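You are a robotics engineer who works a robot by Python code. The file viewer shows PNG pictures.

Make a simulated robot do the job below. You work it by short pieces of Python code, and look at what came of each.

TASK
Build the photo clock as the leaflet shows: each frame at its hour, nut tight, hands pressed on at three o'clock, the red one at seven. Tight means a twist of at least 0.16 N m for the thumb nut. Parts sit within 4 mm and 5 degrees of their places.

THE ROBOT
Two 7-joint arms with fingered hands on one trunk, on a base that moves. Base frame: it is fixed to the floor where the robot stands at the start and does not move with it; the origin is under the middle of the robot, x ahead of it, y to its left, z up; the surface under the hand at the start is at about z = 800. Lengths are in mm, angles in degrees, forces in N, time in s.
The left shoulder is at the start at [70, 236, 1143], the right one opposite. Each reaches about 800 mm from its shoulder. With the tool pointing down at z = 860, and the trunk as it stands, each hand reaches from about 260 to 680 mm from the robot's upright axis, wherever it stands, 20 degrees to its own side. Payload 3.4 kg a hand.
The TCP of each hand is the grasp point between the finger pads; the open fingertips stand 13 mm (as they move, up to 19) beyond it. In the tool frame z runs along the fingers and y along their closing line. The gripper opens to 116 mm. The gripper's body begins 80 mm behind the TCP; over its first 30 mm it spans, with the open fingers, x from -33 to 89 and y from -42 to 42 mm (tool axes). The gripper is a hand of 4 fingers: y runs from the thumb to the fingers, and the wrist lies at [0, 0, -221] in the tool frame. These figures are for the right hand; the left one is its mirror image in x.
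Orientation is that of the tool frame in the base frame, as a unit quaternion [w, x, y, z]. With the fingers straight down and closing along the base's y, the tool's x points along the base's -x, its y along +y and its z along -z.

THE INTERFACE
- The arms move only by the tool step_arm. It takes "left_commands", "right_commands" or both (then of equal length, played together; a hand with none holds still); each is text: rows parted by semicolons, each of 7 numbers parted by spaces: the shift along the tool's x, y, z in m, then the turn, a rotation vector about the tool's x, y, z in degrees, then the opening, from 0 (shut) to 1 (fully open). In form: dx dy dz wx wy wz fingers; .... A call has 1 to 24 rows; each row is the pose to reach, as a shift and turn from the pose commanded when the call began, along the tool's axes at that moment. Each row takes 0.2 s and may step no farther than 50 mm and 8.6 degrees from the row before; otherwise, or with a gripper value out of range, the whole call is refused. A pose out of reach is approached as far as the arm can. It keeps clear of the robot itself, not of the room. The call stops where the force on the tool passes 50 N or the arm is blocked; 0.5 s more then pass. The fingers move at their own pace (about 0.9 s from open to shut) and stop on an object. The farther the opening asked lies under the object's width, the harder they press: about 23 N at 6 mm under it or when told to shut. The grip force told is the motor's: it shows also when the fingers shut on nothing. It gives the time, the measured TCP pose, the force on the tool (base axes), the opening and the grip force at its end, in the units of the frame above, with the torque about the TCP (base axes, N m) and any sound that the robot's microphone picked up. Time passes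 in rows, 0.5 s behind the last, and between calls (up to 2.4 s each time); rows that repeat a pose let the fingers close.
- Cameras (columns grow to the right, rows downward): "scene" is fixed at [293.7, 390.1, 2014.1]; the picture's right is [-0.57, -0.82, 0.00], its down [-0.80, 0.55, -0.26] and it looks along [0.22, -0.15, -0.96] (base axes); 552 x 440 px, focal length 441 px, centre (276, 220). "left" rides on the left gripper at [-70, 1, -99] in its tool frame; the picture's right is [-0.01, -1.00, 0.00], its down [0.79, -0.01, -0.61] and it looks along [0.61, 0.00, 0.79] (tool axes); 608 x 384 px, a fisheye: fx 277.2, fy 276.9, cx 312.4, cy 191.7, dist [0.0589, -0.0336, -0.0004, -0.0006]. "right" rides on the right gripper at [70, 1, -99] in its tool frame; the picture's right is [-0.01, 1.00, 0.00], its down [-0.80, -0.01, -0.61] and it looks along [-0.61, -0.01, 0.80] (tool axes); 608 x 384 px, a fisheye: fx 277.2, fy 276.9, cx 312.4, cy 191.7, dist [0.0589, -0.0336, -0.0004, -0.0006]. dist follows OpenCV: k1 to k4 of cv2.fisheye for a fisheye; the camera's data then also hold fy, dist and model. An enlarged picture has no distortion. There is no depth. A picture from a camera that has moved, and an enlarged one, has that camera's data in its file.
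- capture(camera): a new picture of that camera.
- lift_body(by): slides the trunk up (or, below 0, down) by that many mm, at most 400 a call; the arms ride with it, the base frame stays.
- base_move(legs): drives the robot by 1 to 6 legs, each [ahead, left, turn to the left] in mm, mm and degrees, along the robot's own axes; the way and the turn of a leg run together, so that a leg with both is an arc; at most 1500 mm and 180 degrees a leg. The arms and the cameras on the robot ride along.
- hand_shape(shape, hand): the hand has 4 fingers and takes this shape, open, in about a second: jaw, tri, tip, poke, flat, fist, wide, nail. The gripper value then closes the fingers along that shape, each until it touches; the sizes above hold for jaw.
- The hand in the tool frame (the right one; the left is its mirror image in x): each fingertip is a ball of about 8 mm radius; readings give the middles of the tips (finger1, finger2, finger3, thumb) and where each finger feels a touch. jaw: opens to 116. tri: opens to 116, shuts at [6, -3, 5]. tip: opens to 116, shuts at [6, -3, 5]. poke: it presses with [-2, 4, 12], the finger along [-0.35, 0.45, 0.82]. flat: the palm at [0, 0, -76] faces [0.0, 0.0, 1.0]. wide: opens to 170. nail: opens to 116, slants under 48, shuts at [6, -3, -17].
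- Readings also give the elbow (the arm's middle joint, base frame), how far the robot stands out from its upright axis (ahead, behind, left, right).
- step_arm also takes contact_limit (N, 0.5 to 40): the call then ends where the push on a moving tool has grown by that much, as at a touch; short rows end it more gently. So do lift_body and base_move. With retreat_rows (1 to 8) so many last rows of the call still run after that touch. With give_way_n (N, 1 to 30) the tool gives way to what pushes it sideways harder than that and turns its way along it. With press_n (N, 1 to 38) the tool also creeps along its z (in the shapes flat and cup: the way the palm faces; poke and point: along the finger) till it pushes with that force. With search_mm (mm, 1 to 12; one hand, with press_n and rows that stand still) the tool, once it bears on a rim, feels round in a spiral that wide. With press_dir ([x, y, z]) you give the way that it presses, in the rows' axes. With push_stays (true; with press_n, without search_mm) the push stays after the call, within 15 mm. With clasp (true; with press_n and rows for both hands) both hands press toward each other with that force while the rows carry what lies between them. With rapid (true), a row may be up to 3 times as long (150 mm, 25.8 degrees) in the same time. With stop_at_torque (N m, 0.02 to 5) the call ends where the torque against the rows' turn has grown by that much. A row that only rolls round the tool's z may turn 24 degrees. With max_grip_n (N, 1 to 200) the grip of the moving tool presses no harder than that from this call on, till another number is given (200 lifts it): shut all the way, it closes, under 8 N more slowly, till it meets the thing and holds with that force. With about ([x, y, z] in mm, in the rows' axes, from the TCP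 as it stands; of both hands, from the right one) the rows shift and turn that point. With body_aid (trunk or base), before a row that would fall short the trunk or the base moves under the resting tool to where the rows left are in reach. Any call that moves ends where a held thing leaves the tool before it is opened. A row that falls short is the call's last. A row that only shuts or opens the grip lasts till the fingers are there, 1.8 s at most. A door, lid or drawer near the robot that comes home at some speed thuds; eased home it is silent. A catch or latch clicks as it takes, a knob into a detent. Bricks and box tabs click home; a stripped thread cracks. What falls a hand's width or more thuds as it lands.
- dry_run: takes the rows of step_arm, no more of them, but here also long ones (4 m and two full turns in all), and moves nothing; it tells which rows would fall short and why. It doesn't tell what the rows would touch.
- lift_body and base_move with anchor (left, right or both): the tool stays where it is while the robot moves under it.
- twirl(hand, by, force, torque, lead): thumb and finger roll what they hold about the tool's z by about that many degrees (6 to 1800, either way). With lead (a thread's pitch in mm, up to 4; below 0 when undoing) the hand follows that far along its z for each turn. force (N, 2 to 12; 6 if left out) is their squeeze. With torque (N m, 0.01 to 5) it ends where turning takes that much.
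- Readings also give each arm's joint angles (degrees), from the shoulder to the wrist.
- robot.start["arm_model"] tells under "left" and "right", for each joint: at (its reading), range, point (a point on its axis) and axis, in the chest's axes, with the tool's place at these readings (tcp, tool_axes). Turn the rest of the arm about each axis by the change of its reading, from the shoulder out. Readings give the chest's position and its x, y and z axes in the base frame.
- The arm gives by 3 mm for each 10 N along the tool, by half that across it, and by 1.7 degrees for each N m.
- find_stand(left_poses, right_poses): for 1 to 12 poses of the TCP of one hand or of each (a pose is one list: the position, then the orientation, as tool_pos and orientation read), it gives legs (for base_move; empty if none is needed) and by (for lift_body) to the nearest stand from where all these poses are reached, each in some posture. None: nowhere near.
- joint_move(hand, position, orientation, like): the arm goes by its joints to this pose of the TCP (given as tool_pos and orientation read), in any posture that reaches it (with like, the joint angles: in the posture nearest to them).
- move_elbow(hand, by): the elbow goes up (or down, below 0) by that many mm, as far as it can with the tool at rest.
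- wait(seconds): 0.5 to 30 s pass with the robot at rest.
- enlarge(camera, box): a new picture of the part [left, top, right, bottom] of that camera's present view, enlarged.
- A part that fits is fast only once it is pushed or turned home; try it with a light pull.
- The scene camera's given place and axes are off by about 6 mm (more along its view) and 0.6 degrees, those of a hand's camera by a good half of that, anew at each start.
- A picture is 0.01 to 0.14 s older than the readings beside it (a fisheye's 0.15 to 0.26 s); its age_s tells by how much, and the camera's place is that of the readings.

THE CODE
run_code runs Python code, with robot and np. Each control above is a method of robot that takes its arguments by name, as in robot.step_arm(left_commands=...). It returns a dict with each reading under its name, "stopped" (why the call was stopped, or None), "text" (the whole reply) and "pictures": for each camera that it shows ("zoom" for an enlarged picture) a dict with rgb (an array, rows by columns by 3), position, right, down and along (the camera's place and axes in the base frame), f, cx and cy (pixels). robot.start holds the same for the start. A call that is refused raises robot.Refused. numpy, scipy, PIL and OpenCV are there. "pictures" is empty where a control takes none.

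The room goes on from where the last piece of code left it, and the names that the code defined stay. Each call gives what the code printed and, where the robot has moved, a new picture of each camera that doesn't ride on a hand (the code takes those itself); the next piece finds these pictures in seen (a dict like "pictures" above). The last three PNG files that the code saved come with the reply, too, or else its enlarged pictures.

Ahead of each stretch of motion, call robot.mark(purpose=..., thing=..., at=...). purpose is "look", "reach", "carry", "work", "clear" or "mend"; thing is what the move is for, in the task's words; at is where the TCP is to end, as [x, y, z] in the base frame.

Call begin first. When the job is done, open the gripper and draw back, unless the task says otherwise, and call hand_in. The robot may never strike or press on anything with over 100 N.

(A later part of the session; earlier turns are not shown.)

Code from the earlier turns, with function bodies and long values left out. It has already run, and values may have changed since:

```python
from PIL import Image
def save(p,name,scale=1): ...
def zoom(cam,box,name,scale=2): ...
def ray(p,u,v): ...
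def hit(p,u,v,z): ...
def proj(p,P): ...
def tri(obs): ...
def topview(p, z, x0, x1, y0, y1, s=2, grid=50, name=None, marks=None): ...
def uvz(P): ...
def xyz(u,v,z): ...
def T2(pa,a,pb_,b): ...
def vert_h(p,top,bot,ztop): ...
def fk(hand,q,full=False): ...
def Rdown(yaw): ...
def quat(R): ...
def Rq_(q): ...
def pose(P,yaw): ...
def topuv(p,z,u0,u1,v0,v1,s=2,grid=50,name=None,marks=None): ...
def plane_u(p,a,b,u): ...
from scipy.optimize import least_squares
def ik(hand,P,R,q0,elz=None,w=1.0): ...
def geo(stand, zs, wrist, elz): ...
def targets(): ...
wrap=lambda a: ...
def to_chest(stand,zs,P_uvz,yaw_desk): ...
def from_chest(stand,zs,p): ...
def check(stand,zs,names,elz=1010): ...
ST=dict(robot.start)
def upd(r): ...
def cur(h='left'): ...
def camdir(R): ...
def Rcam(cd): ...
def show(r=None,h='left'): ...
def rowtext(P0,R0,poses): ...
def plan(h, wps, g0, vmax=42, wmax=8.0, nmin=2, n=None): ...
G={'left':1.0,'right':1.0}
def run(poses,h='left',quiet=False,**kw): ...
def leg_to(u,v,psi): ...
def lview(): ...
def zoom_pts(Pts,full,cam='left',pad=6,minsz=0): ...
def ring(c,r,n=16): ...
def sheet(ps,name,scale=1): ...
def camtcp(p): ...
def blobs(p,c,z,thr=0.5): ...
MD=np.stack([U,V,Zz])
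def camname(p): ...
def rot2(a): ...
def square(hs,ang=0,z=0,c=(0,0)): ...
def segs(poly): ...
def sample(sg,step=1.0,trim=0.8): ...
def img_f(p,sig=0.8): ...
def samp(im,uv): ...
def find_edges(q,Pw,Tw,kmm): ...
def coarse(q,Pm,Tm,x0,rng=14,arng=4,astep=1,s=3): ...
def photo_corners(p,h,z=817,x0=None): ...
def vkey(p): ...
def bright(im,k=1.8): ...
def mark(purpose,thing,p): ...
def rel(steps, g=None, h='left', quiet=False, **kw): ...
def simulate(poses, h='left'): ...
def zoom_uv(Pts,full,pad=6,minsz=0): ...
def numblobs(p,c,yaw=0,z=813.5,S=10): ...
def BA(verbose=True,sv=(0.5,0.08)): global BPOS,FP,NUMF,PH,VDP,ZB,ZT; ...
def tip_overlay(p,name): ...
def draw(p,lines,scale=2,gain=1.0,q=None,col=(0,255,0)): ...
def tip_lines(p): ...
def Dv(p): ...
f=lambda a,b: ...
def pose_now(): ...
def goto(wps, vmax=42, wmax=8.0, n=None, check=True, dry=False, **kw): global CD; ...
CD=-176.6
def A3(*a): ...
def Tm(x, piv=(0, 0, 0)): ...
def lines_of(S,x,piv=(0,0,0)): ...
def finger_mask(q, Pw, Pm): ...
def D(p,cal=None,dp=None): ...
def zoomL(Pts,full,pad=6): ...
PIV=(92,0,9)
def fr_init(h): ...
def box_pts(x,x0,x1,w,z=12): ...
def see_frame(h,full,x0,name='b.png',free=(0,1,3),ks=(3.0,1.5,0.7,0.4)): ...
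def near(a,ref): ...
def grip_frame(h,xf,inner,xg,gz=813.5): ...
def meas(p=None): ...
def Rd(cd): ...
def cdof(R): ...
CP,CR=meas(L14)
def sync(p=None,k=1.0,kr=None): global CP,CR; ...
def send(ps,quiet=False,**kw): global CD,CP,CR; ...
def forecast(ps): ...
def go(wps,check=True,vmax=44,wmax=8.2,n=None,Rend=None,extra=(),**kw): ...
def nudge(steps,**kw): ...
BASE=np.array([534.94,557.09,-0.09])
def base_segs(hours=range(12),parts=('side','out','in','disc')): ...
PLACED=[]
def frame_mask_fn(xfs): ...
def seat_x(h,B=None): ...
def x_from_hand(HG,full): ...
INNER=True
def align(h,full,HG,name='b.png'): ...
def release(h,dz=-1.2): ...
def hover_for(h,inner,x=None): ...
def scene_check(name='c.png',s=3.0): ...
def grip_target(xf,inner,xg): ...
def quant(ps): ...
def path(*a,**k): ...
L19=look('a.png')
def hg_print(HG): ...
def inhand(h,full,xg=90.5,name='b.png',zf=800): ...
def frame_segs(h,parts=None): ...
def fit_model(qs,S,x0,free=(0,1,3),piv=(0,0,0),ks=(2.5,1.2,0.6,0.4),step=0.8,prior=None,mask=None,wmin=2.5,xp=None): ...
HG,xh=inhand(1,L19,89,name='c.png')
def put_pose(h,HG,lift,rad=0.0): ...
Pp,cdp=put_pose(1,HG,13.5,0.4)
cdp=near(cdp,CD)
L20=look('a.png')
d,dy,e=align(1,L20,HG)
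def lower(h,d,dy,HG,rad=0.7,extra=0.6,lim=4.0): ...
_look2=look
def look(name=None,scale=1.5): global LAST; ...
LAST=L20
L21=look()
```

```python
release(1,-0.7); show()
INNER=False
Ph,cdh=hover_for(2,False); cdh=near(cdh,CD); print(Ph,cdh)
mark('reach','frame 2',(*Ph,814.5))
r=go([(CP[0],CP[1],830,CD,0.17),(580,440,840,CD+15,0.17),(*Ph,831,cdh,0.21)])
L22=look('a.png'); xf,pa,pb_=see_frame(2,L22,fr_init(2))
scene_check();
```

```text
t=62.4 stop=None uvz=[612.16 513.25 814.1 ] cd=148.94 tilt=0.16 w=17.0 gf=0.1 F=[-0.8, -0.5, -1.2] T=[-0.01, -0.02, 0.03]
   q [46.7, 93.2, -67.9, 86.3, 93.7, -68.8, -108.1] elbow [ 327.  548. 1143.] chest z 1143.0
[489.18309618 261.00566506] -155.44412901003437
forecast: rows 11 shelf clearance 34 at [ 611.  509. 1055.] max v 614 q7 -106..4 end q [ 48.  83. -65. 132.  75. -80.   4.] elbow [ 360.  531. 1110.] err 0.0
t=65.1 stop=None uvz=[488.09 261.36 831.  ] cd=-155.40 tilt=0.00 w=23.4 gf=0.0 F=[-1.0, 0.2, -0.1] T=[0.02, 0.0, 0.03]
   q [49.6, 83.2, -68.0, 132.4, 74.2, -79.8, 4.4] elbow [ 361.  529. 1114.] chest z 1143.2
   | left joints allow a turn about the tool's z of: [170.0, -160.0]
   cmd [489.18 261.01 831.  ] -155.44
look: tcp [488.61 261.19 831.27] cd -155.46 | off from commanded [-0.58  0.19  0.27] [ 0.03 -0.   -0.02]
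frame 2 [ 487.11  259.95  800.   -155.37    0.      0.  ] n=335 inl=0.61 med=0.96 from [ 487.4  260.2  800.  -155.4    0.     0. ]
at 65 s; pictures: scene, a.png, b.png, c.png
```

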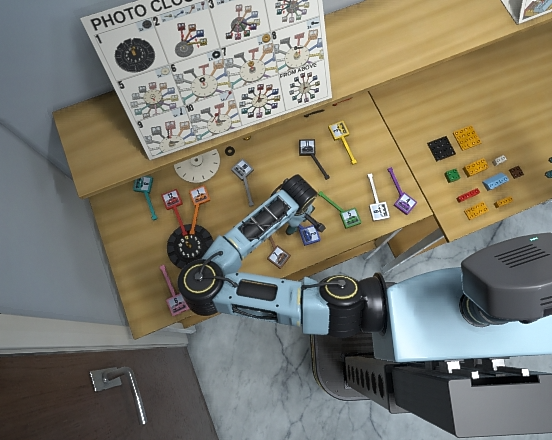

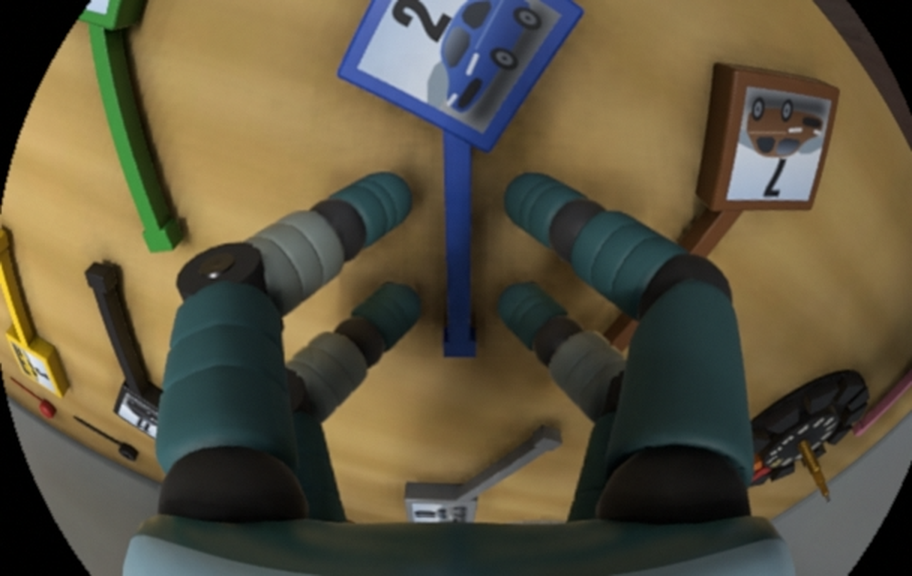

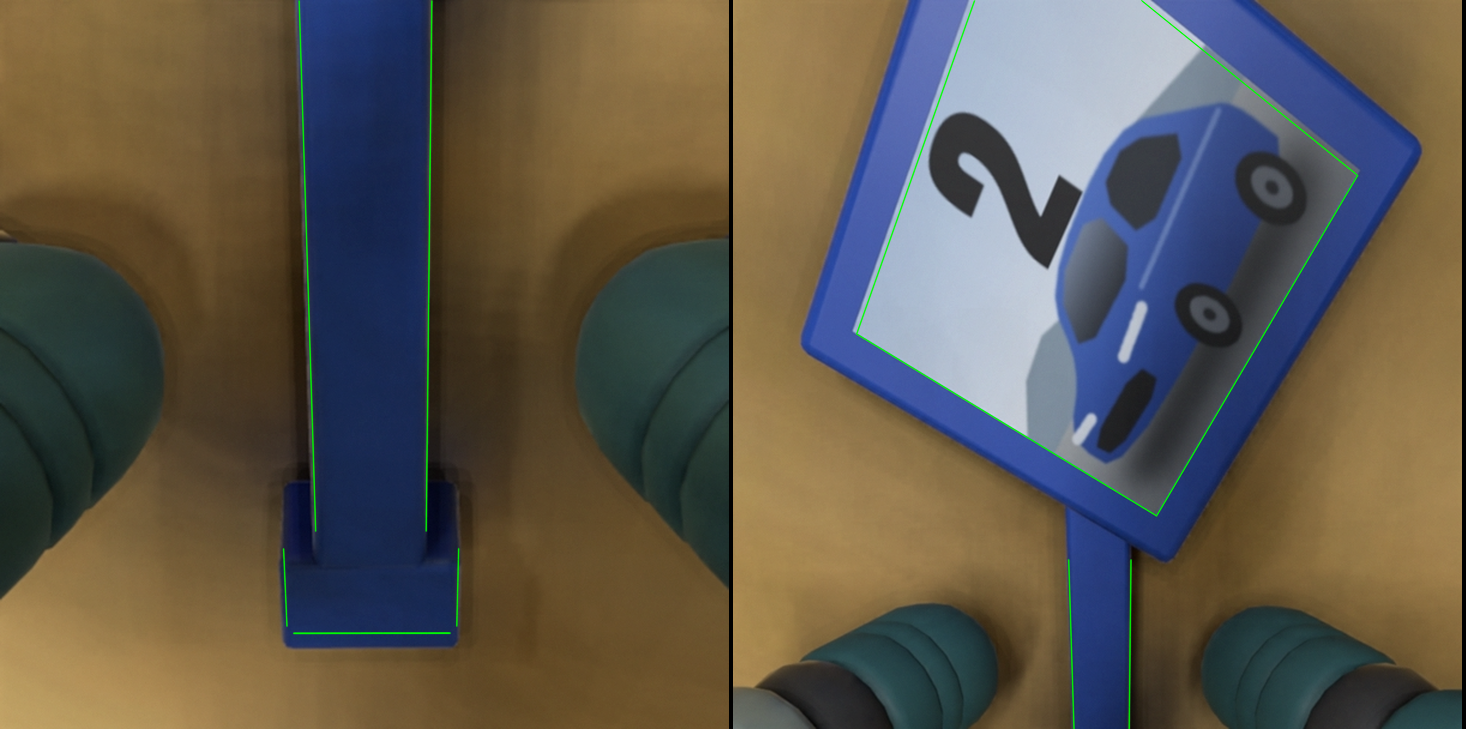

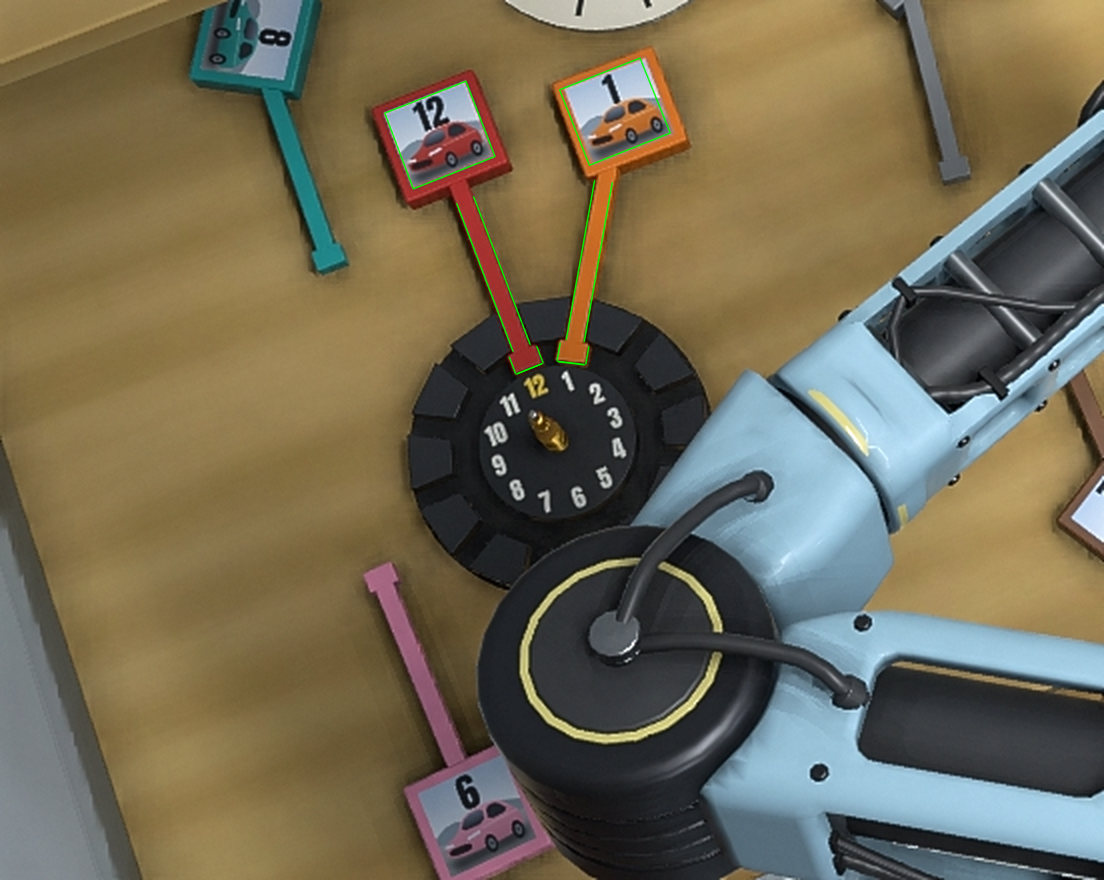

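```python
def pick(h,full,xg,x0=None,gz=14.6):
    x0=fr_init(h) if x0 is None else x0
    xf,pa,pb_=see_frame(h,full,x0,'c.png',free=(0,1,2,3))
    assert np.abs(xf[:3]-x0[:3]).max()<5 and abs(wrap(xf[3]-x0[3]))<3
    Pg,cdg=grip_target(xf,INNER,xg); Pc,Rc=camtcp(full); d=np.r_[Pg,xf[2]+gz]-MD@Pc; dcd=wrap(cdg-cdof(MD@Rc))
    d[2]=0.6*d[2]+0.4*(800+gz-CP[2]); print('delta',d.round(2),round(dcd,2))
    T=CP+d; g=G['left']
    r=go([(T[0],T[1],T[2]+10,CD+dcd,g),(*T,CD+dcd,g)],vmax=9,check=False,extra=(0.0,),max_grip_n=14); print(ST['left_fingertips'])
    L=look('a.png'); return inhand(h,L,xg)
HG,xh=pick(2,L22,90.7)
```

```text
frame 2 [ 486.75  259.74  801.81 -155.39    0.      0.  ] n=357 inl=0.99 med=0.75 from [ 487.4  260.2  800.  -155.4    0.     0. ]
delta [ -1.15  -0.29 -15.55] 0.12
code16:13: RuntimeWarning: invalid value encountered in arccos
  P,R=cur(h); tilt=np.degrees(np.arccos(-R[2,2]))
t=67.5 stop=None uvz=[488.68 261.48 815.8 ] cd=-155.53 tilt=nan w=2.4 gf=14.4 F=[0.1, -0.2, -0.7] T=[0.0, -0.02, 0.01]
   q [48.0, 82.3, -69.3, 131.2, 71.8, -78.0, 4.6] elbow [ 361.  530. 1109.] chest z 1143.2
   | left_touch: [[-18.4, 4.1, 4.7], [18.5, 6.5, 4.6], [17.7, -1.7, 5.3], [-19.5, -3.2, 3.8]]
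   | left joints allow a turn about the tool's z of: [170.0, -160.0]
   cmd [488.03 260.72 815.45] -155.33
[[-19.2, 9.0, 4.4], [19.1, 9.8, 4.9], [18.1, -8.2, 5.0], [-17.9, -8.2, 4.2]]
look: tcp [488.13 261.01 815.01] cd -155.51 | off from commanded [ 0.09  0.3  -0.44] [ 0.08  0.04 -0.18]
frame 2 in hand [ 486.55  259.3   799.68 -158.04   -0.3     0.  ] n=332 inl=0.94 med=0.23
tcp in frame [90.22 -0.91 14.99] angles [177.47   0.3  179.86]
at 68 s; pictures: scene, c.png, a.png, b.png
```

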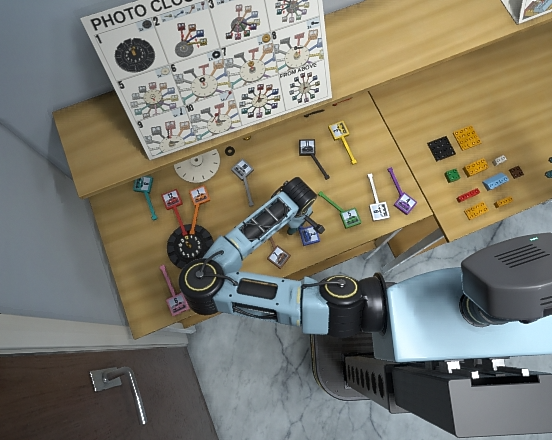

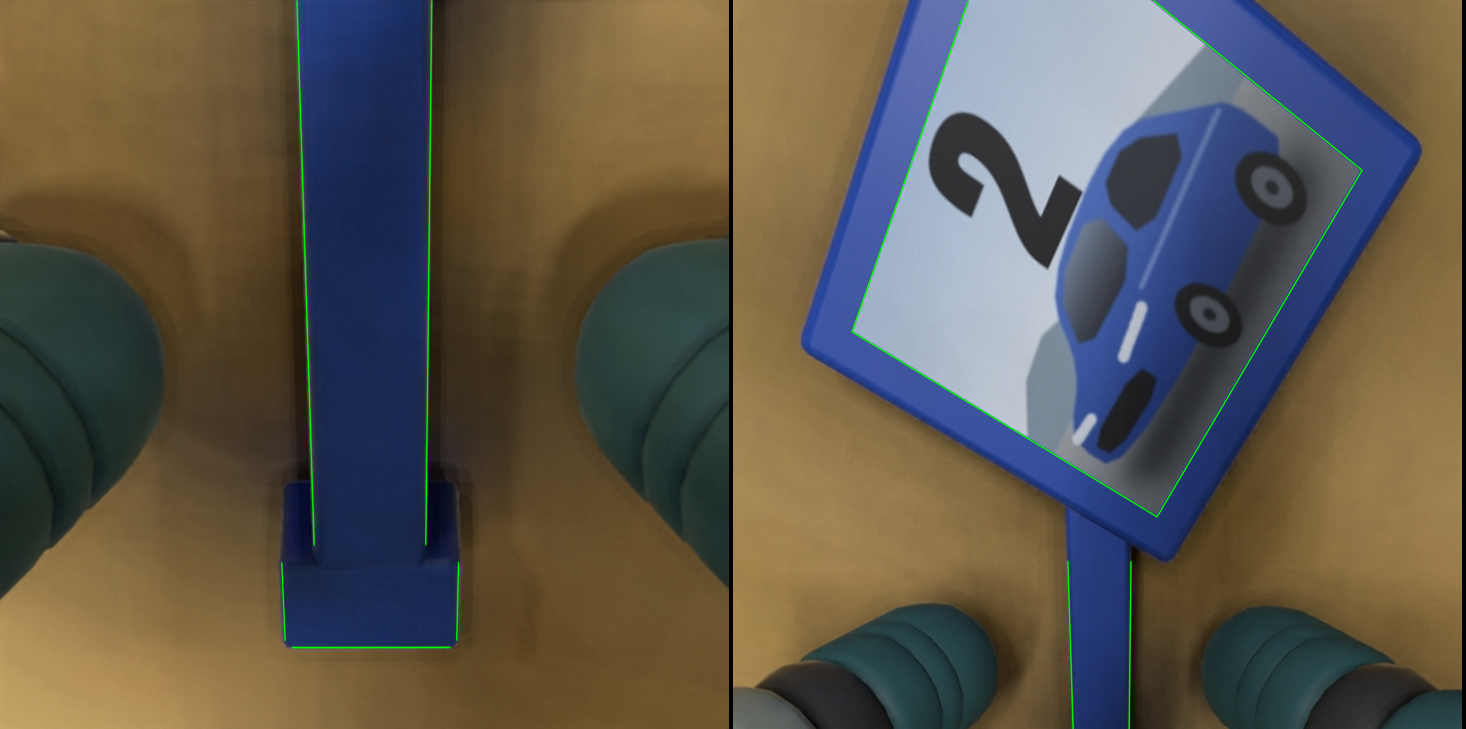

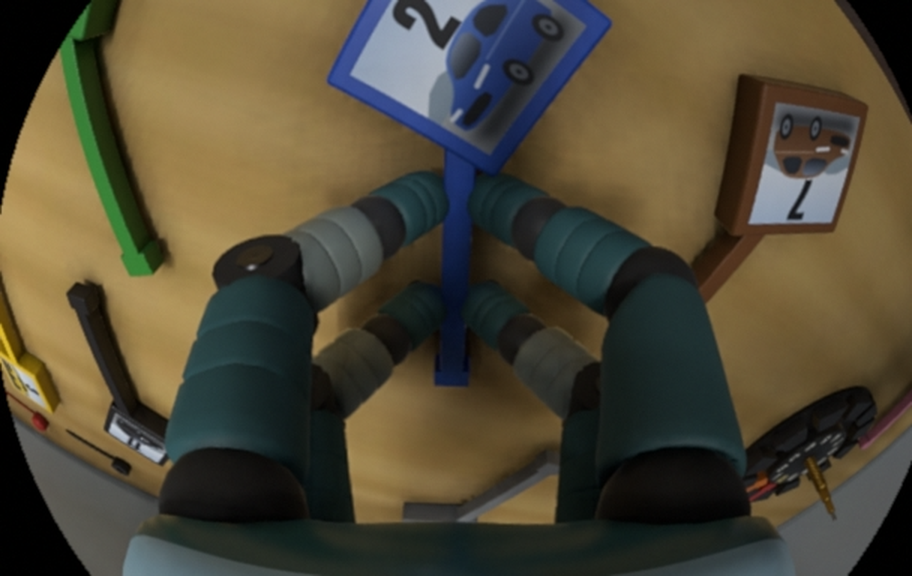

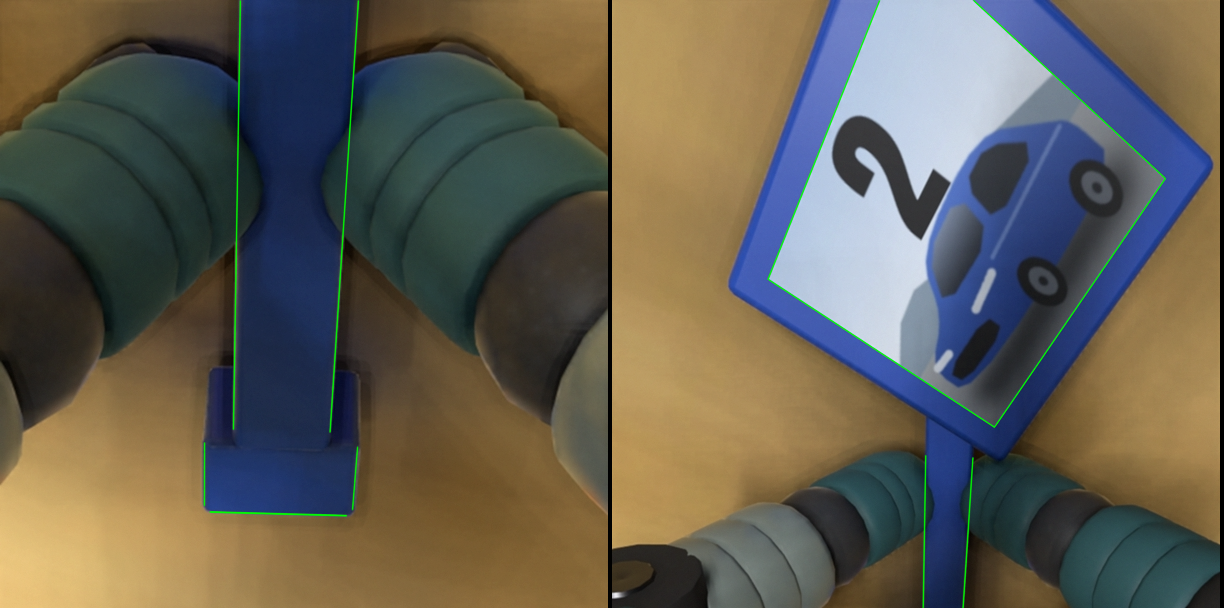

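```python
import warnings; warnings.filterwarnings('ignore')
def carry(h,HG,via,turn=None,rad=0.5,zc=838):
    Pp,cdp=put_pose(h,HG,14,rad); cdp=near(cdp,CD if turn is None else CD+turn); print('put',Pp.round(1),round(cdp,1),'turn',round(cdp-CD,1))
    mark('carry',f'frame {h}',Pp-[0,0,14])
    pts=[CP[:2]]+[np.array(v,float) for v in via]+[Pp[:2]]; s=np.r_[0,np.cumsum(np.linalg.norm(np.diff(pts,axis=0),axis=1))]; s/=s[-1]
    d=(pts[1]-pts[0]); d=d/np.linalg.norm(d)*3
    w=[(CP[0]+d[0],CP[1]+d[1],832,CD,0)]+[(*p,zc,CD+(cdp-CD)*k,0) for p,k in zip(pts[1:-1],s[1:-1])]+[(*Pp,cdp,0)]
    r=go(w); L=look('a.png'); return align(h,L,HG)
sync(LAST,0.4)
d,dy,e=carry(2,HG,[(560,410)]); print(d,dy)
```

```text
put [579.6 478.2 829.1] -57.4 turn 98.0
forecast: rows 17 shelf clearance 54 at [ 579.  478. 1051.] max v 616 q7 3..54 end q [ 49.  99. -70. 100.  93. -68.  54.] elbow [ 307.  556. 1163.] err 0.0
t=71.1 stop=None uvz=[579.86 478.41 828.9 ] cd=-57.47 tilt=0.26 w=2.4 gf=14.0 F=[0.1, 0.3, 0.5] T=[0.0, 0.02, -0.01]
   q [45.7, 99.8, -67.9, 100.6, 92.9, -67.1, 54.4] elbow [ 305.  557. 1166.] chest z 1144.7
   | left_touch: [[-18.4, 3.8, 5.3], [18.5, 6.3, 4.0], [18.1, -1.9, 4.8], [-18.9, -3.6, 4.6]]
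   | left joints allow a turn about the tool's z of: [220.0, -110.0]
   cmd [579.63 478.17 829.14] -57.37
look: tcp [579.37 478.99 828.9 ] cd -57.51 | off from commanded [-0.26  0.83 -0.24] [-0.01 -0.22 -0.15]
frame 2 [580.94 478.08 814.26 -59.97  -0.05   0.  ] n=322 inl=0.92 med=0.30 from [580.9 478.1 813.9 -60.1  -0.4   0. ]
base [535.97 557.19 801.06] 0.14 n=378 inl=0.59 med=1.16
frame in slot axes: foot [-1.01 -0.73 13.15] mid-slot [-1.01 -0.76 13.17] head [-1.01 -0.95 13.24] yaw -0.12
[  1.2271222   -0.45519976 -13.16670956] 0.11527637740934438
at 71 s; pictures: scene, a.png, b.png
```

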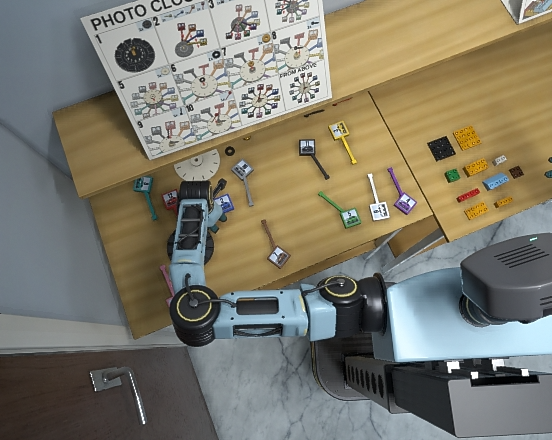

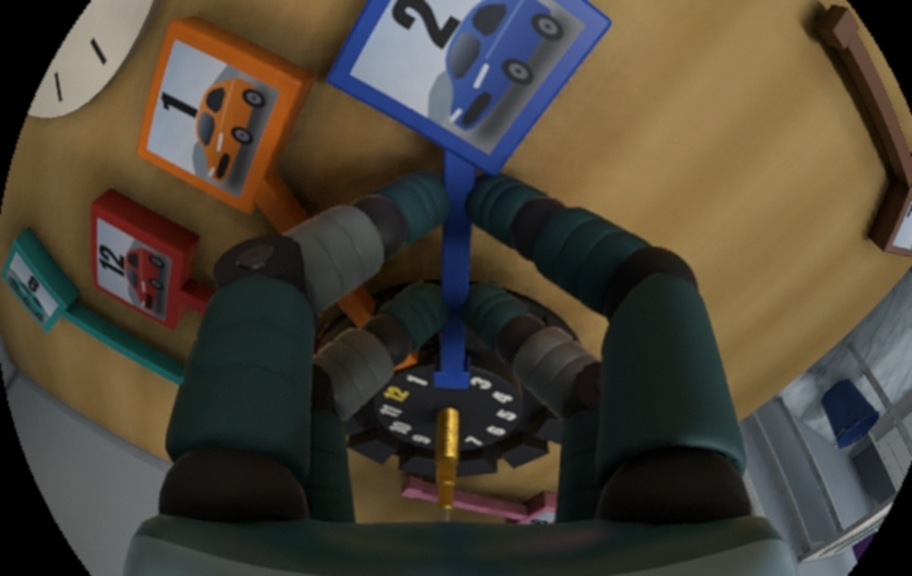

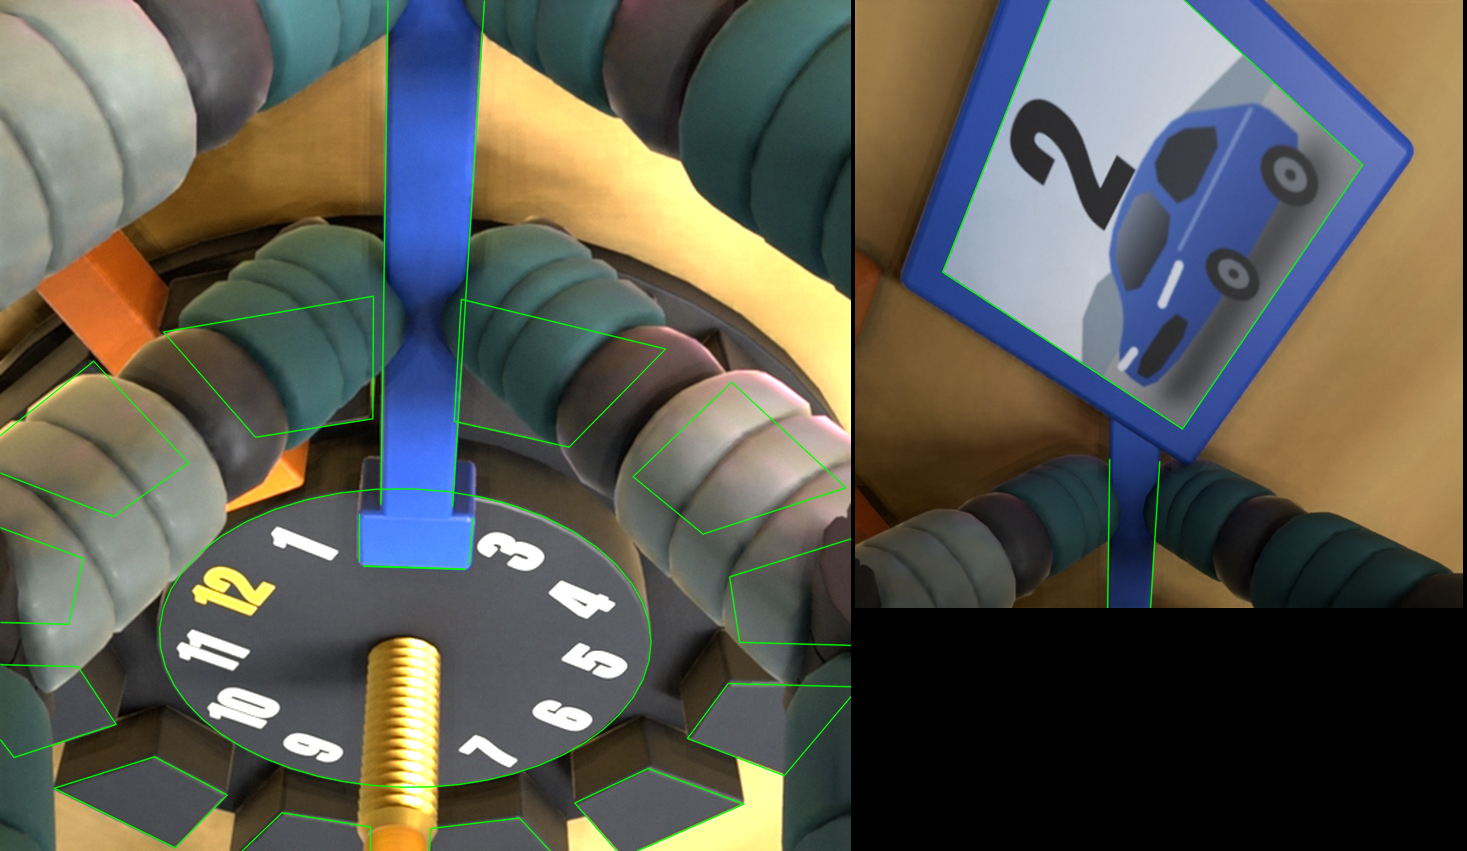

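```python
AREA={1:20,2:30,3:30,4:31,5:33.5,6:34.5,7:23.5,8:35,9:34,10:55,11:39,12:49.5}
def base_numbers(p,xfs=(),c=None):
    c=BASE[:2].copy() if c is None else c; q=D(p); b=numblobs(p,c,BASE[2],ZB); m=frame_mask_fn(list(xfs)); use={}
    for h,v in b.items():
        Pw=np.array(ring(np.r_[v[1],ZB],5.5,8))
        if abs(v[2]/AREA[h]-1.02)<0.12 and m(q,Pw,Pw).all(): use[h]=v[0]
    hs=list(use); N=np.c_[NUMF[[h-1 for h in hs]],np.zeros(len(hs))]; obs=np.array([use[h] for h in hs])
    def f(x): return np.r_[(proj(q,N@rot2(x[3]).T+[x[0],x[1],x[2]-800+ZB])-obs).ravel()/0.4,(x[2]-800)/1.0,(x[3]-BASE[2])/0.15]
    s=least_squares(f,[c[0],c[1],800,BASE[2]],loss='soft_l1'); sd=np.sqrt(np.diag(np.linalg.inv(s.jac.T@s.jac)))
    print('base by numerals',hs,s.x.round(2),'+-',sd.round(2),'rms px',round(np.sqrt(np.mean(s.fun[:-2]**2))*0.4,2)); return s.x,sd
def align(h,full,HG,name='b.png'):
    x0=x_from_hand(HG,full)
    xh,pa,pb_=see_frame(h,full,x0,None,free=(0,1,2,3,4),ks=(1.5,0.7,0.4))
    Rh=rot2(BASE[2]-30*h); c=A3(BASE[0],BASE[1],800)
    pz=zoomL([Rh@A3(a,b,14)+c for a in((26,70) if INNER else (-36,55)) for b in((-40,40) if INNER else (-34,34))],full)
    S=base_segs(); xb0=np.array([BASE[0],BASE[1],800,BASE[2],0,0]); bp=A3(0,0,0); occ=[xh]+[seat_x(k) for k in PLACED if k!=h]
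    xn,sd=base_numbers(pz,occ); xb0[:4]=xn
    xe,info=fit_model([D(pz)],S,xb0,(0,1,2,3),bp,ks=(1.0,0.6,0.45),mask=frame_mask_fn(occ),wmin=1.5,prior=[1,1,0.15,0.05,1,1]); print('base by edges',xe[:4].round(2),info)
    xb=0.5*(xb0+xe) if INNER else 0.75*xb0+0.25*xe
    Rb_,tb=Tm(xb,bp); Rf,tf=Tm(xh,PIV); Rs_=Rb_@rot2(-30*h)
    loc=lambda p:Rs_.T@(Rf@A3(*p)+tf-tb)-A3(*p)
    e1,e2,e3=loc((39,0,9)),loc((55,0,9)),loc((150,0,9)); dyaw=wrap(xh[3]-(xb[3]-30*h))
    print('frame in slot axes: foot',e1.round(2),'mid-slot',e2.round(2),'head',e3.round(2),'yaw',round(dyaw,2))
    Pt=MD@camtcp(full)[0]; piv=Rf@A3(52,0,9)+tf; tgt=Rs_@A3(52,0,9)+tb
    d=tgt-(Pt+rot2(-dyaw)@(piv-Pt)); d[2]=-e2[2]
    if name: sheet([draw(pz,lines_of(S,xb,bp)+lines_of(frame_segs(h),xh,PIV),1.3,2.0)],name)
    return d,-dyaw,e2
d,dy,e=align(2,LAST,HG); print(d,dy)
```

```text
frame 2 [580.94 478.08 814.26 -59.97  -0.05   0.  ] n=322 inl=0.93 med=0.29 from [580.9 478.1 813.9 -60.1  -0.4   0. ]
base by numerals [1, 4, 5, 6, 9, 10, 11, 12] [535.73 558.05 800.37   0.11] +- [0.08 0.14 0.11 0.06] rms px 0.14
base by edges [535.62 557.65 800.59   0.14] n=416 inl=0.50 med=1.50
frame in slot axes: foot [-0.22 -0.86 13.79] mid-slot [-0.22 -0.89 13.8 ] head [-0.22 -1.04 13.88] yaw -0.09
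[  0.92690774   0.28617872 -13.80300732] 0.0920163889261687
at 71 s; pictures: b.png
```

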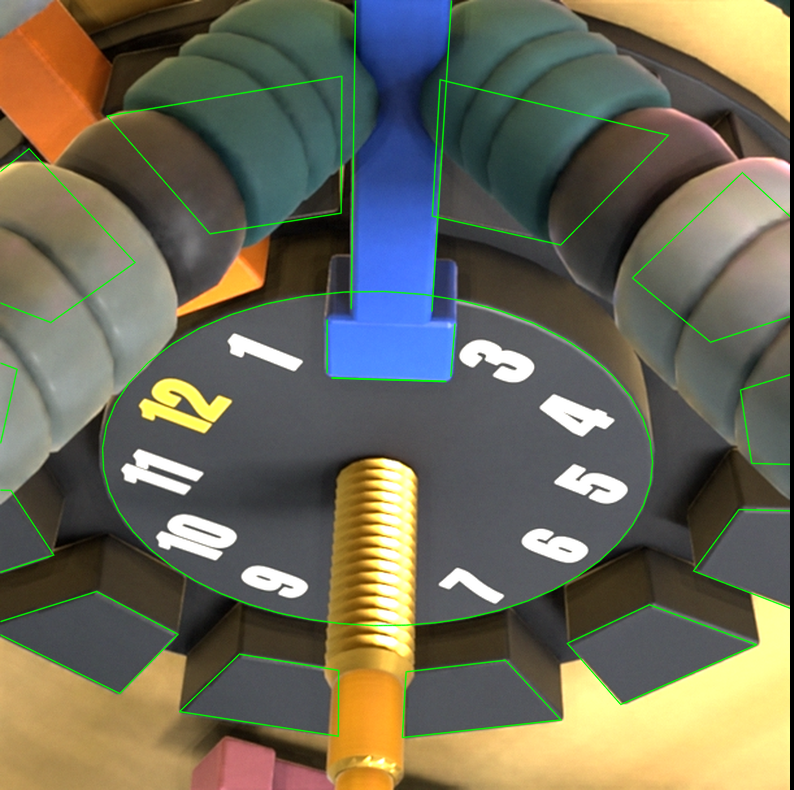

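```python
def lower(h,d,dy,HG,rad=0.5,extra=0.5,lim=4.0):
    e=rot2(BASE[2]-30*h)[:,0]*rad; zt=800+(-HG[0].T@HG[1])[2]; H=0.5*(meas(LAST)[0][2]-zt-d[2])+extra
    zs=[0.5,2.5]+list(np.linspace(2.5,H-1,int(np.ceil(H/4.5))+1)[1:])+[H]
    r=nudge([(d[0]+e[0],d[1]+e[1],-z,dy) for z in zs],contact_limit=lim)
    L=look(); return r,align(h,L,HG)
r,(d2,dy2,e2)=lower(2,d,dy,HG)
```

```text
t=72.9 stop=None uvz=[580.88 478.41 814.2 ] cd=-56.99 tilt=0.32 w=2.4 gf=13.7 F=[0.3, 0.9, 0.9] T=[0.01, -0.02, -0.03]
   q [44.7, 98.4, -68.8, 99.4, 92.2, -65.4, 54.8] elbow [ 308.  557. 1161.] chest z 1144.8
   | left_touch: [[-18.5, 3.4, 5.1], [19.1, 5.7, 4.9], [18.3, -2.4, 4.8], [-18.6, -4.3, 4.6]]
   | left joints allow a turn about the tool's z of: [220.0, -110.0]
   cmd [580.8  478.02 814.79] -57.27
look: tcp [580.49 478.6  814.69] cd -57.04 | off from commanded [-0.32  0.59 -0.1 ] [ 0.07 -0.22  0.24]
frame 2 [582.12 477.56 800.29 -59.52   0.05   0.  ] n=320 inl=0.80 med=0.22 from [582.  477.6 799.9 -59.6  -0.3   0. ]
base by numerals [1, 2, 3, 4, 5, 6, 9, 10, 11, 12] [536.04 556.27 800.05   0.04] +- [0.08 0.13 0.1  0.06] rms px 0.17
base by edges [536.3  555.77 800.31   0.05] n=243 inl=0.53 med=1.22
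frame in slot axes: foot [-0.94  0.08  0.22] mid-slot [-0.94  0.21  0.21] head [-0.94  0.93  0.13] yaw 0.43
at 73 s; pictures: scene, b.png
```

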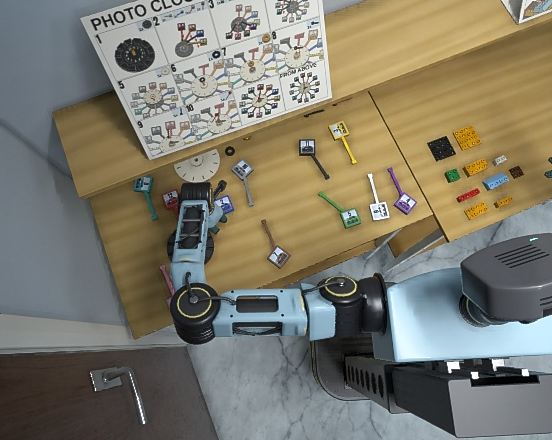

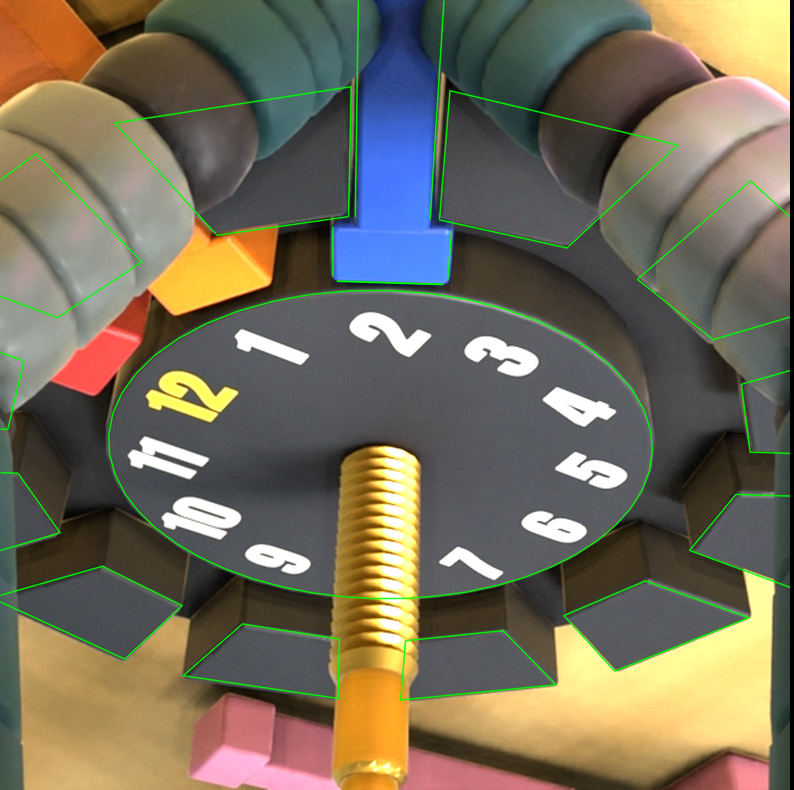

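```python
def reach(h,inner,via,turn=None,x=None,zc=839):
    global INNER
    INNER=inner; Ph,cdh=hover_for(h,inner,x); cdh=near(cdh,CD if turn is None else CD+turn); print('hover',Ph.round(1),round(cdh,1),'turn',round(cdh-CD,1))
    mark('reach',f'frame {h}',(*Ph,814.5))
    pts=[CP[:2]]+[np.array(v,float) for v in via]+[Ph]; s=np.r_[0,np.cumsum(np.linalg.norm(np.diff(pts,axis=0),axis=1))]; s/=s[-1]; g=G['left']
    w=[(CP[0],CP[1],830,CD,g)]+[(*p,zc,CD+(cdh-CD)*k,g) for p,k in zip(pts[1:-1],s[1:-1])]+[(*Ph,836,cdh,0.2),(*Ph,830,cdh,0.2)]
    r=go(w); return look('a.png')
def carry(h,HG,via,turn=None,rad=0.4,zc=839):
    sync(LAST,0.4)
    Pp,cdp=put_pose(h,HG,14,rad); cdp=near(cdp,CD if turn is None else CD+turn); print('put',Pp.round(1),round(cdp,1),'turn',round(cdp-CD,1))
    mark('carry',f'frame {h}',Pp-[0,0,14])
    pts=[CP[:2]]+[np.array(v,float) for v in via]+[Pp[:2]]; s=np.r_[0,np.cumsum(np.linalg.norm(np.diff(pts,axis=0),axis=1))]; s/=s[-1]
    d=(pts[1]-pts[0]); d=d/np.linalg.norm(d)*2
    w=[(CP[0]+d[0],CP[1]+d[1],832,CD,0)]+[(*p,zc,CD+(cdp-CD)*k,0) for p,k in zip(pts[1:-1],s[1:-1])]+[(Pp[0],Pp[1],Pp[2]+5,cdp,0),(*Pp,cdp,0)]
    r=go(w); L=look('a.png'); return align(h,L,HG)
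def release(h,dz=-0.6):
    mark('clear',f'frame {h}',(CP[0],CP[1],830))
    r=nudge([(0,0,dz,0,0),(0,0,dz,0,0.2)],quiet=True); PLACED.append(h); print('let go',ST['left_gripper_width'],ST['left_contact_force'],r['stopped']); return r
release(2)
L=reach(3,True,[(600,250)])
scene_check('d.png')
HG,xh=pick(3,L,93)
Image.open('d.png').save('c.png')
```

```text
let go 20.6 [-0.7, 0.4, -0.6] None
hover [634.9  25.8] -181.2 turn -123.9
forecast: rows 20 shelf clearance 24 at [ 632.   44. 1059.] max v 617 q7 -27..55 end q [ 69.  23. -73.  70.  69. -91. -27.] elbow [ 480.  288. 1055.] err 0.0
t=79.7 stop=None uvz=[636.    25.92 830.5 ] cd=178.87 tilt=0.46 w=22.8 gf=0.1 F=[0.6, -0.7, -0.7] T=[0.0, 0.02, 0.02]
   q [69.4, 24.0, -74.0, 71.7, 69.5, -90.5, -26.2] elbow [ 478.  294. 1061.] chest z 1143.6
   | left joints allow a turn about the tool's z of: [140.0, -230.0]
   cmd [634.91  25.79 830.  ] -181.21
look: tcp [635.86  26.21 830.61] cd 178.81 | off from commanded [0.96 0.42 0.61] [ 0.03 -0.37  0.02]
frame 3 [637.51  26.04 800.52  -1.24   0.     0.  ] n=389 inl=0.94 med=0.51 from [636.9  25.8 800.   -1.2   0.    0. ]
delta [  2.72   0.28 -15.48] -0.01
t=82.2 stop=None uvz=[637.33  26.39 815.3 ] cd=178.87 tilt=0.46 w=5.1 gf=14.1 F=[0.3, 0.9, -0.6] T=[-0.03, 0.0, -0.01]
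   q [68.2, 23.4, -74.4, 69.9, 68.7, -88.7, -27.1] elbow [ 474.  286. 1052.] chest z 1143.6
   | left_touch: [[-18.6, 3.5, 3.0], [18.8, 4.0, 3.2], [19.0, -4.3, 3.8], [-18.3, -3.8, 4.0]]
   | left joints allow a turn about the tool's z of: [140.0, -230.0]
   cmd [637.62  26.07 814.52] -181.22
[[-18.3, 9.0, 4.0], [19.0, 8.7, 4.1], [19.4, -10.0, 3.5], [-18.4, -10.2, 4.6]]
look: tcp [637.15  26.41 815.22] cd 178.77 | off from commanded [-0.48  0.34  0.7 ] [ 0.   -0.44 -0.  ]
frame 3 in hand [636.65  26.73 800.88 358.72  -0.11   0.  ] n=356 inl=0.92 med=0.41
tcp in frame [92.44 -0.31 14.31] angles [   0.01    0.31 -179.99]
at 82 s; pictures: scene, a.png, b.png, c.png
```

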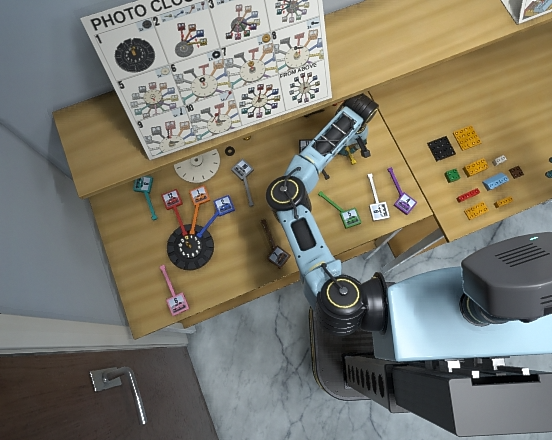

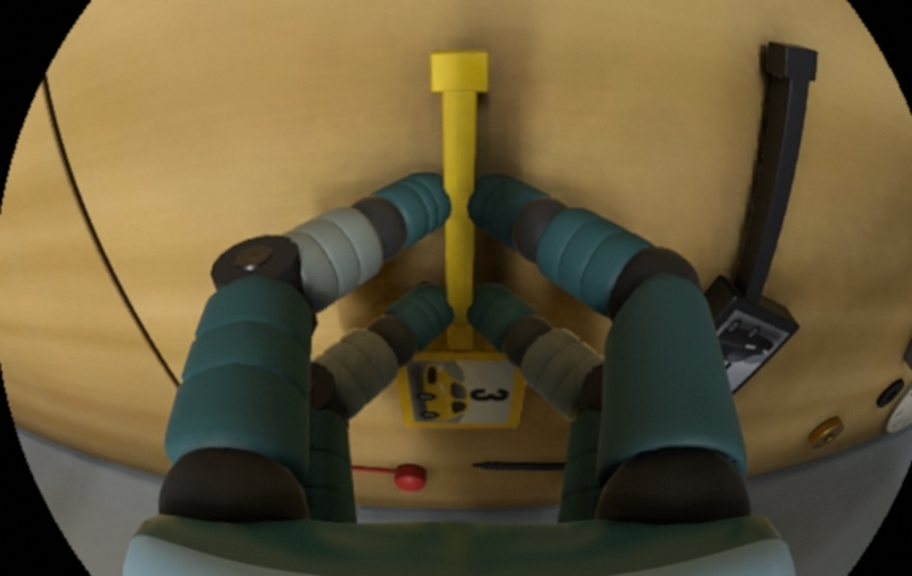

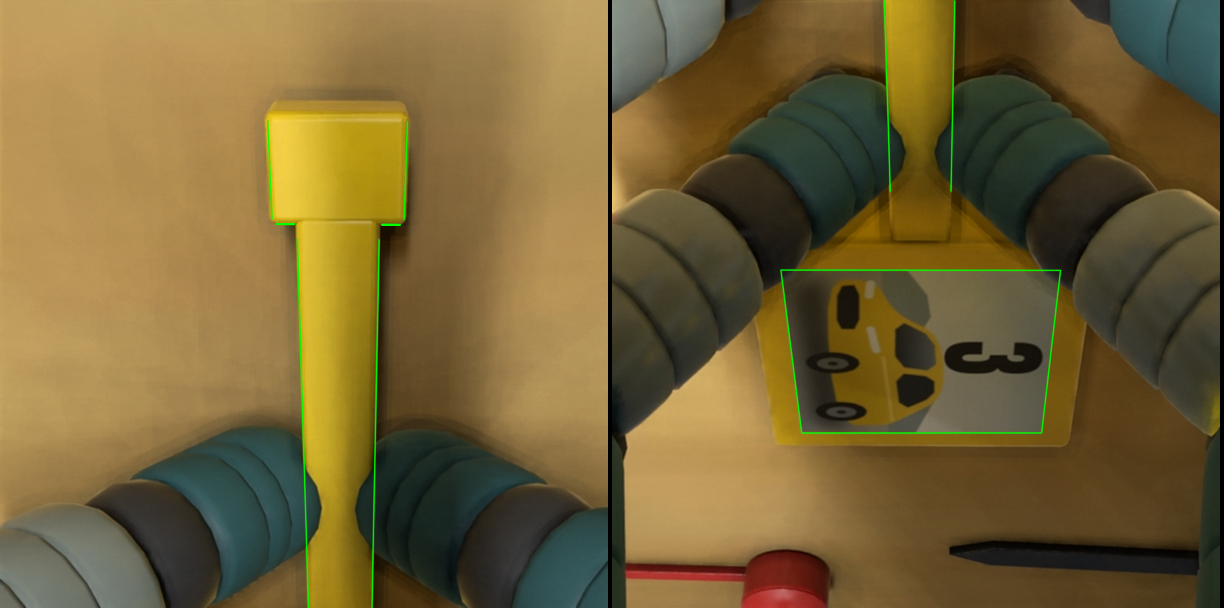

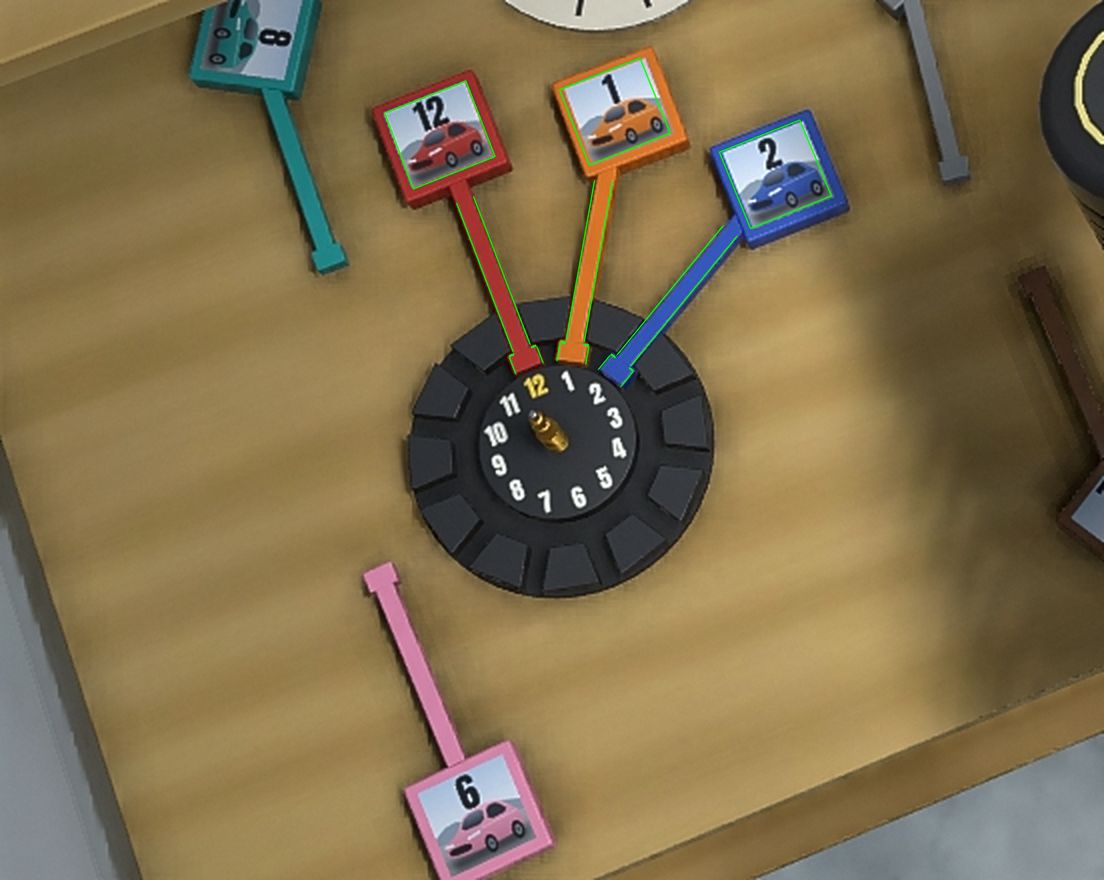

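```python
def place(h,HG,via,turn=None,rad=0.4):
    d,dy,e=carry(h,HG,via,turn,rad); print(d.round(2),round(dy,2))
    Image.open('b.png').save('c.png')
    assert np.abs(d[:2]).max()<3.5 and abs(dy)<2 and 11<-d[2]<17
    r,(d2,dy2,e2)=lower(h,d,dy,HG,rad)
    return abs(e2[2])<1.3 and not r['stopped']
ok=place(3,HG,[(560,300)],rad=0.2); print(ok)
```

```text
put [534.8 464.4 828.1] -269.9 turn -88.7
forecast: rows 16 shelf clearance 27 at [ 623.   70. 1057.] max v 621 q7 -154..-27 end q [  55.  107.  -79.  112.   91.  -65. -154.] elbow [ 275.  561. 1176.] err 0.0
t=86.3 stop=None uvz=[535.11 465.12 828.3 ] cd=90.30 tilt=nan w=5.1 gf=14.2 F=[0.3, -0.4, -0.2] T=[-0.01, -0.01, -0.02]
   q [58.0, 106.3, -82.1, 112.2, 89.4, -65.3, -152.9] elbow [ 273.  564. 1174.] chest z 1146.1
   | left_touch: [[-18.5, 2.8, 4.0], [18.7, 3.3, 3.8], [19.4, -4.5, 3.8], [-18.1, -3.5, 4.3]]
   | left joints allow a turn about the tool's z of: [20.0, -320.0]
   cmd [534.79 464.43 828.13] -269.91
look: tcp [533.85 465.07 827.85] cd 90.28 | off from commanded [-0.94  0.65 -0.28] [-0.05 -0.08  0.19]
frame 3 [533.6  465.24 813.15 -89.63   0.23   0.  ] n=345 inl=0.79 med=0.51 from [533.6 465.5 813.4 -89.7   0.2   0. ]
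base by numerals [2, 3, 4] [533.52 557.16 800.2    0.05] +- [0.06 0.03 0.31 0.1 ] rms px 0.07
base by edges [533.37 556.78 800.4    0.05] n=258 inl=0.38 med=1.80
frame in slot axes: foot [-0.26 -0.22 13.06] mid-slot [-0.26 -0.13 13.  ] head [-0.27  0.4  12.62] yaw 0.32
[ -0.07  -0.26 -13.  ] -0.32
t=88.0 stop=stopped in row 6 (left hand): the force on the tool changed by as much as was asked; the commanded pose now lies on the row's line, as far along as the tool got uvz=[534.94 464.98 821.  ] cd=89.73 tilt=0.16 w=4.5 gf=13.4 F=[0.9, 2.1, 0.0] T=[-0.03, 0.02, 0.02]
   q [57.3, 105.6, -82.5, 111.7, 88.9, -64.3, -153.1] elbow [ 277.  565. 1175.] chest z 1146.0
   | left_touch: [[-18.6, 4.2, 4.3], [19.3, 5.3, 3.8], [19.6, -3.9, 4.0], [-18.0, -4.1, 3.8]]
   | left joints allow a turn about the tool's z of: [20.0, -320.0]
   | stopped in row 6 (left hand): the force on the tool changed by as much as was asked; the commanded pose now lies on the row's line, as far along as the tool got
   cmd [534.94 464.98 821.  ] -270.27
look: tcp [533.97 464.23 821.41] cd 89.74 | off from commanded [-0.97 -0.75  0.41] [-0.05 -0.08 -0.03]
frame 3 [533.81 464.18 806.98 -90.     0.17   0.  ] n=347 inl=0.80 med=0.63 from [533.9 464.4 807.3 -90.2   0.2   0. ]
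base by numerals [2, 3, 4] [533.56 557.48 802.02   0.04] +- [0.06 0.03 0.3  0.1 ] rms px 0.1
base by edges [533.33 557.03 802.21   0.04] n=260 inl=0.40 med=1.90
frame in slot axes: foot [1.08 0.33 5.03] mid-slot [1.08 0.32 4.98] head [1.07 0.26 4.69] yaw -0.04
False
at 88 s; pictures: scene, a.png, c.png, b.png
```

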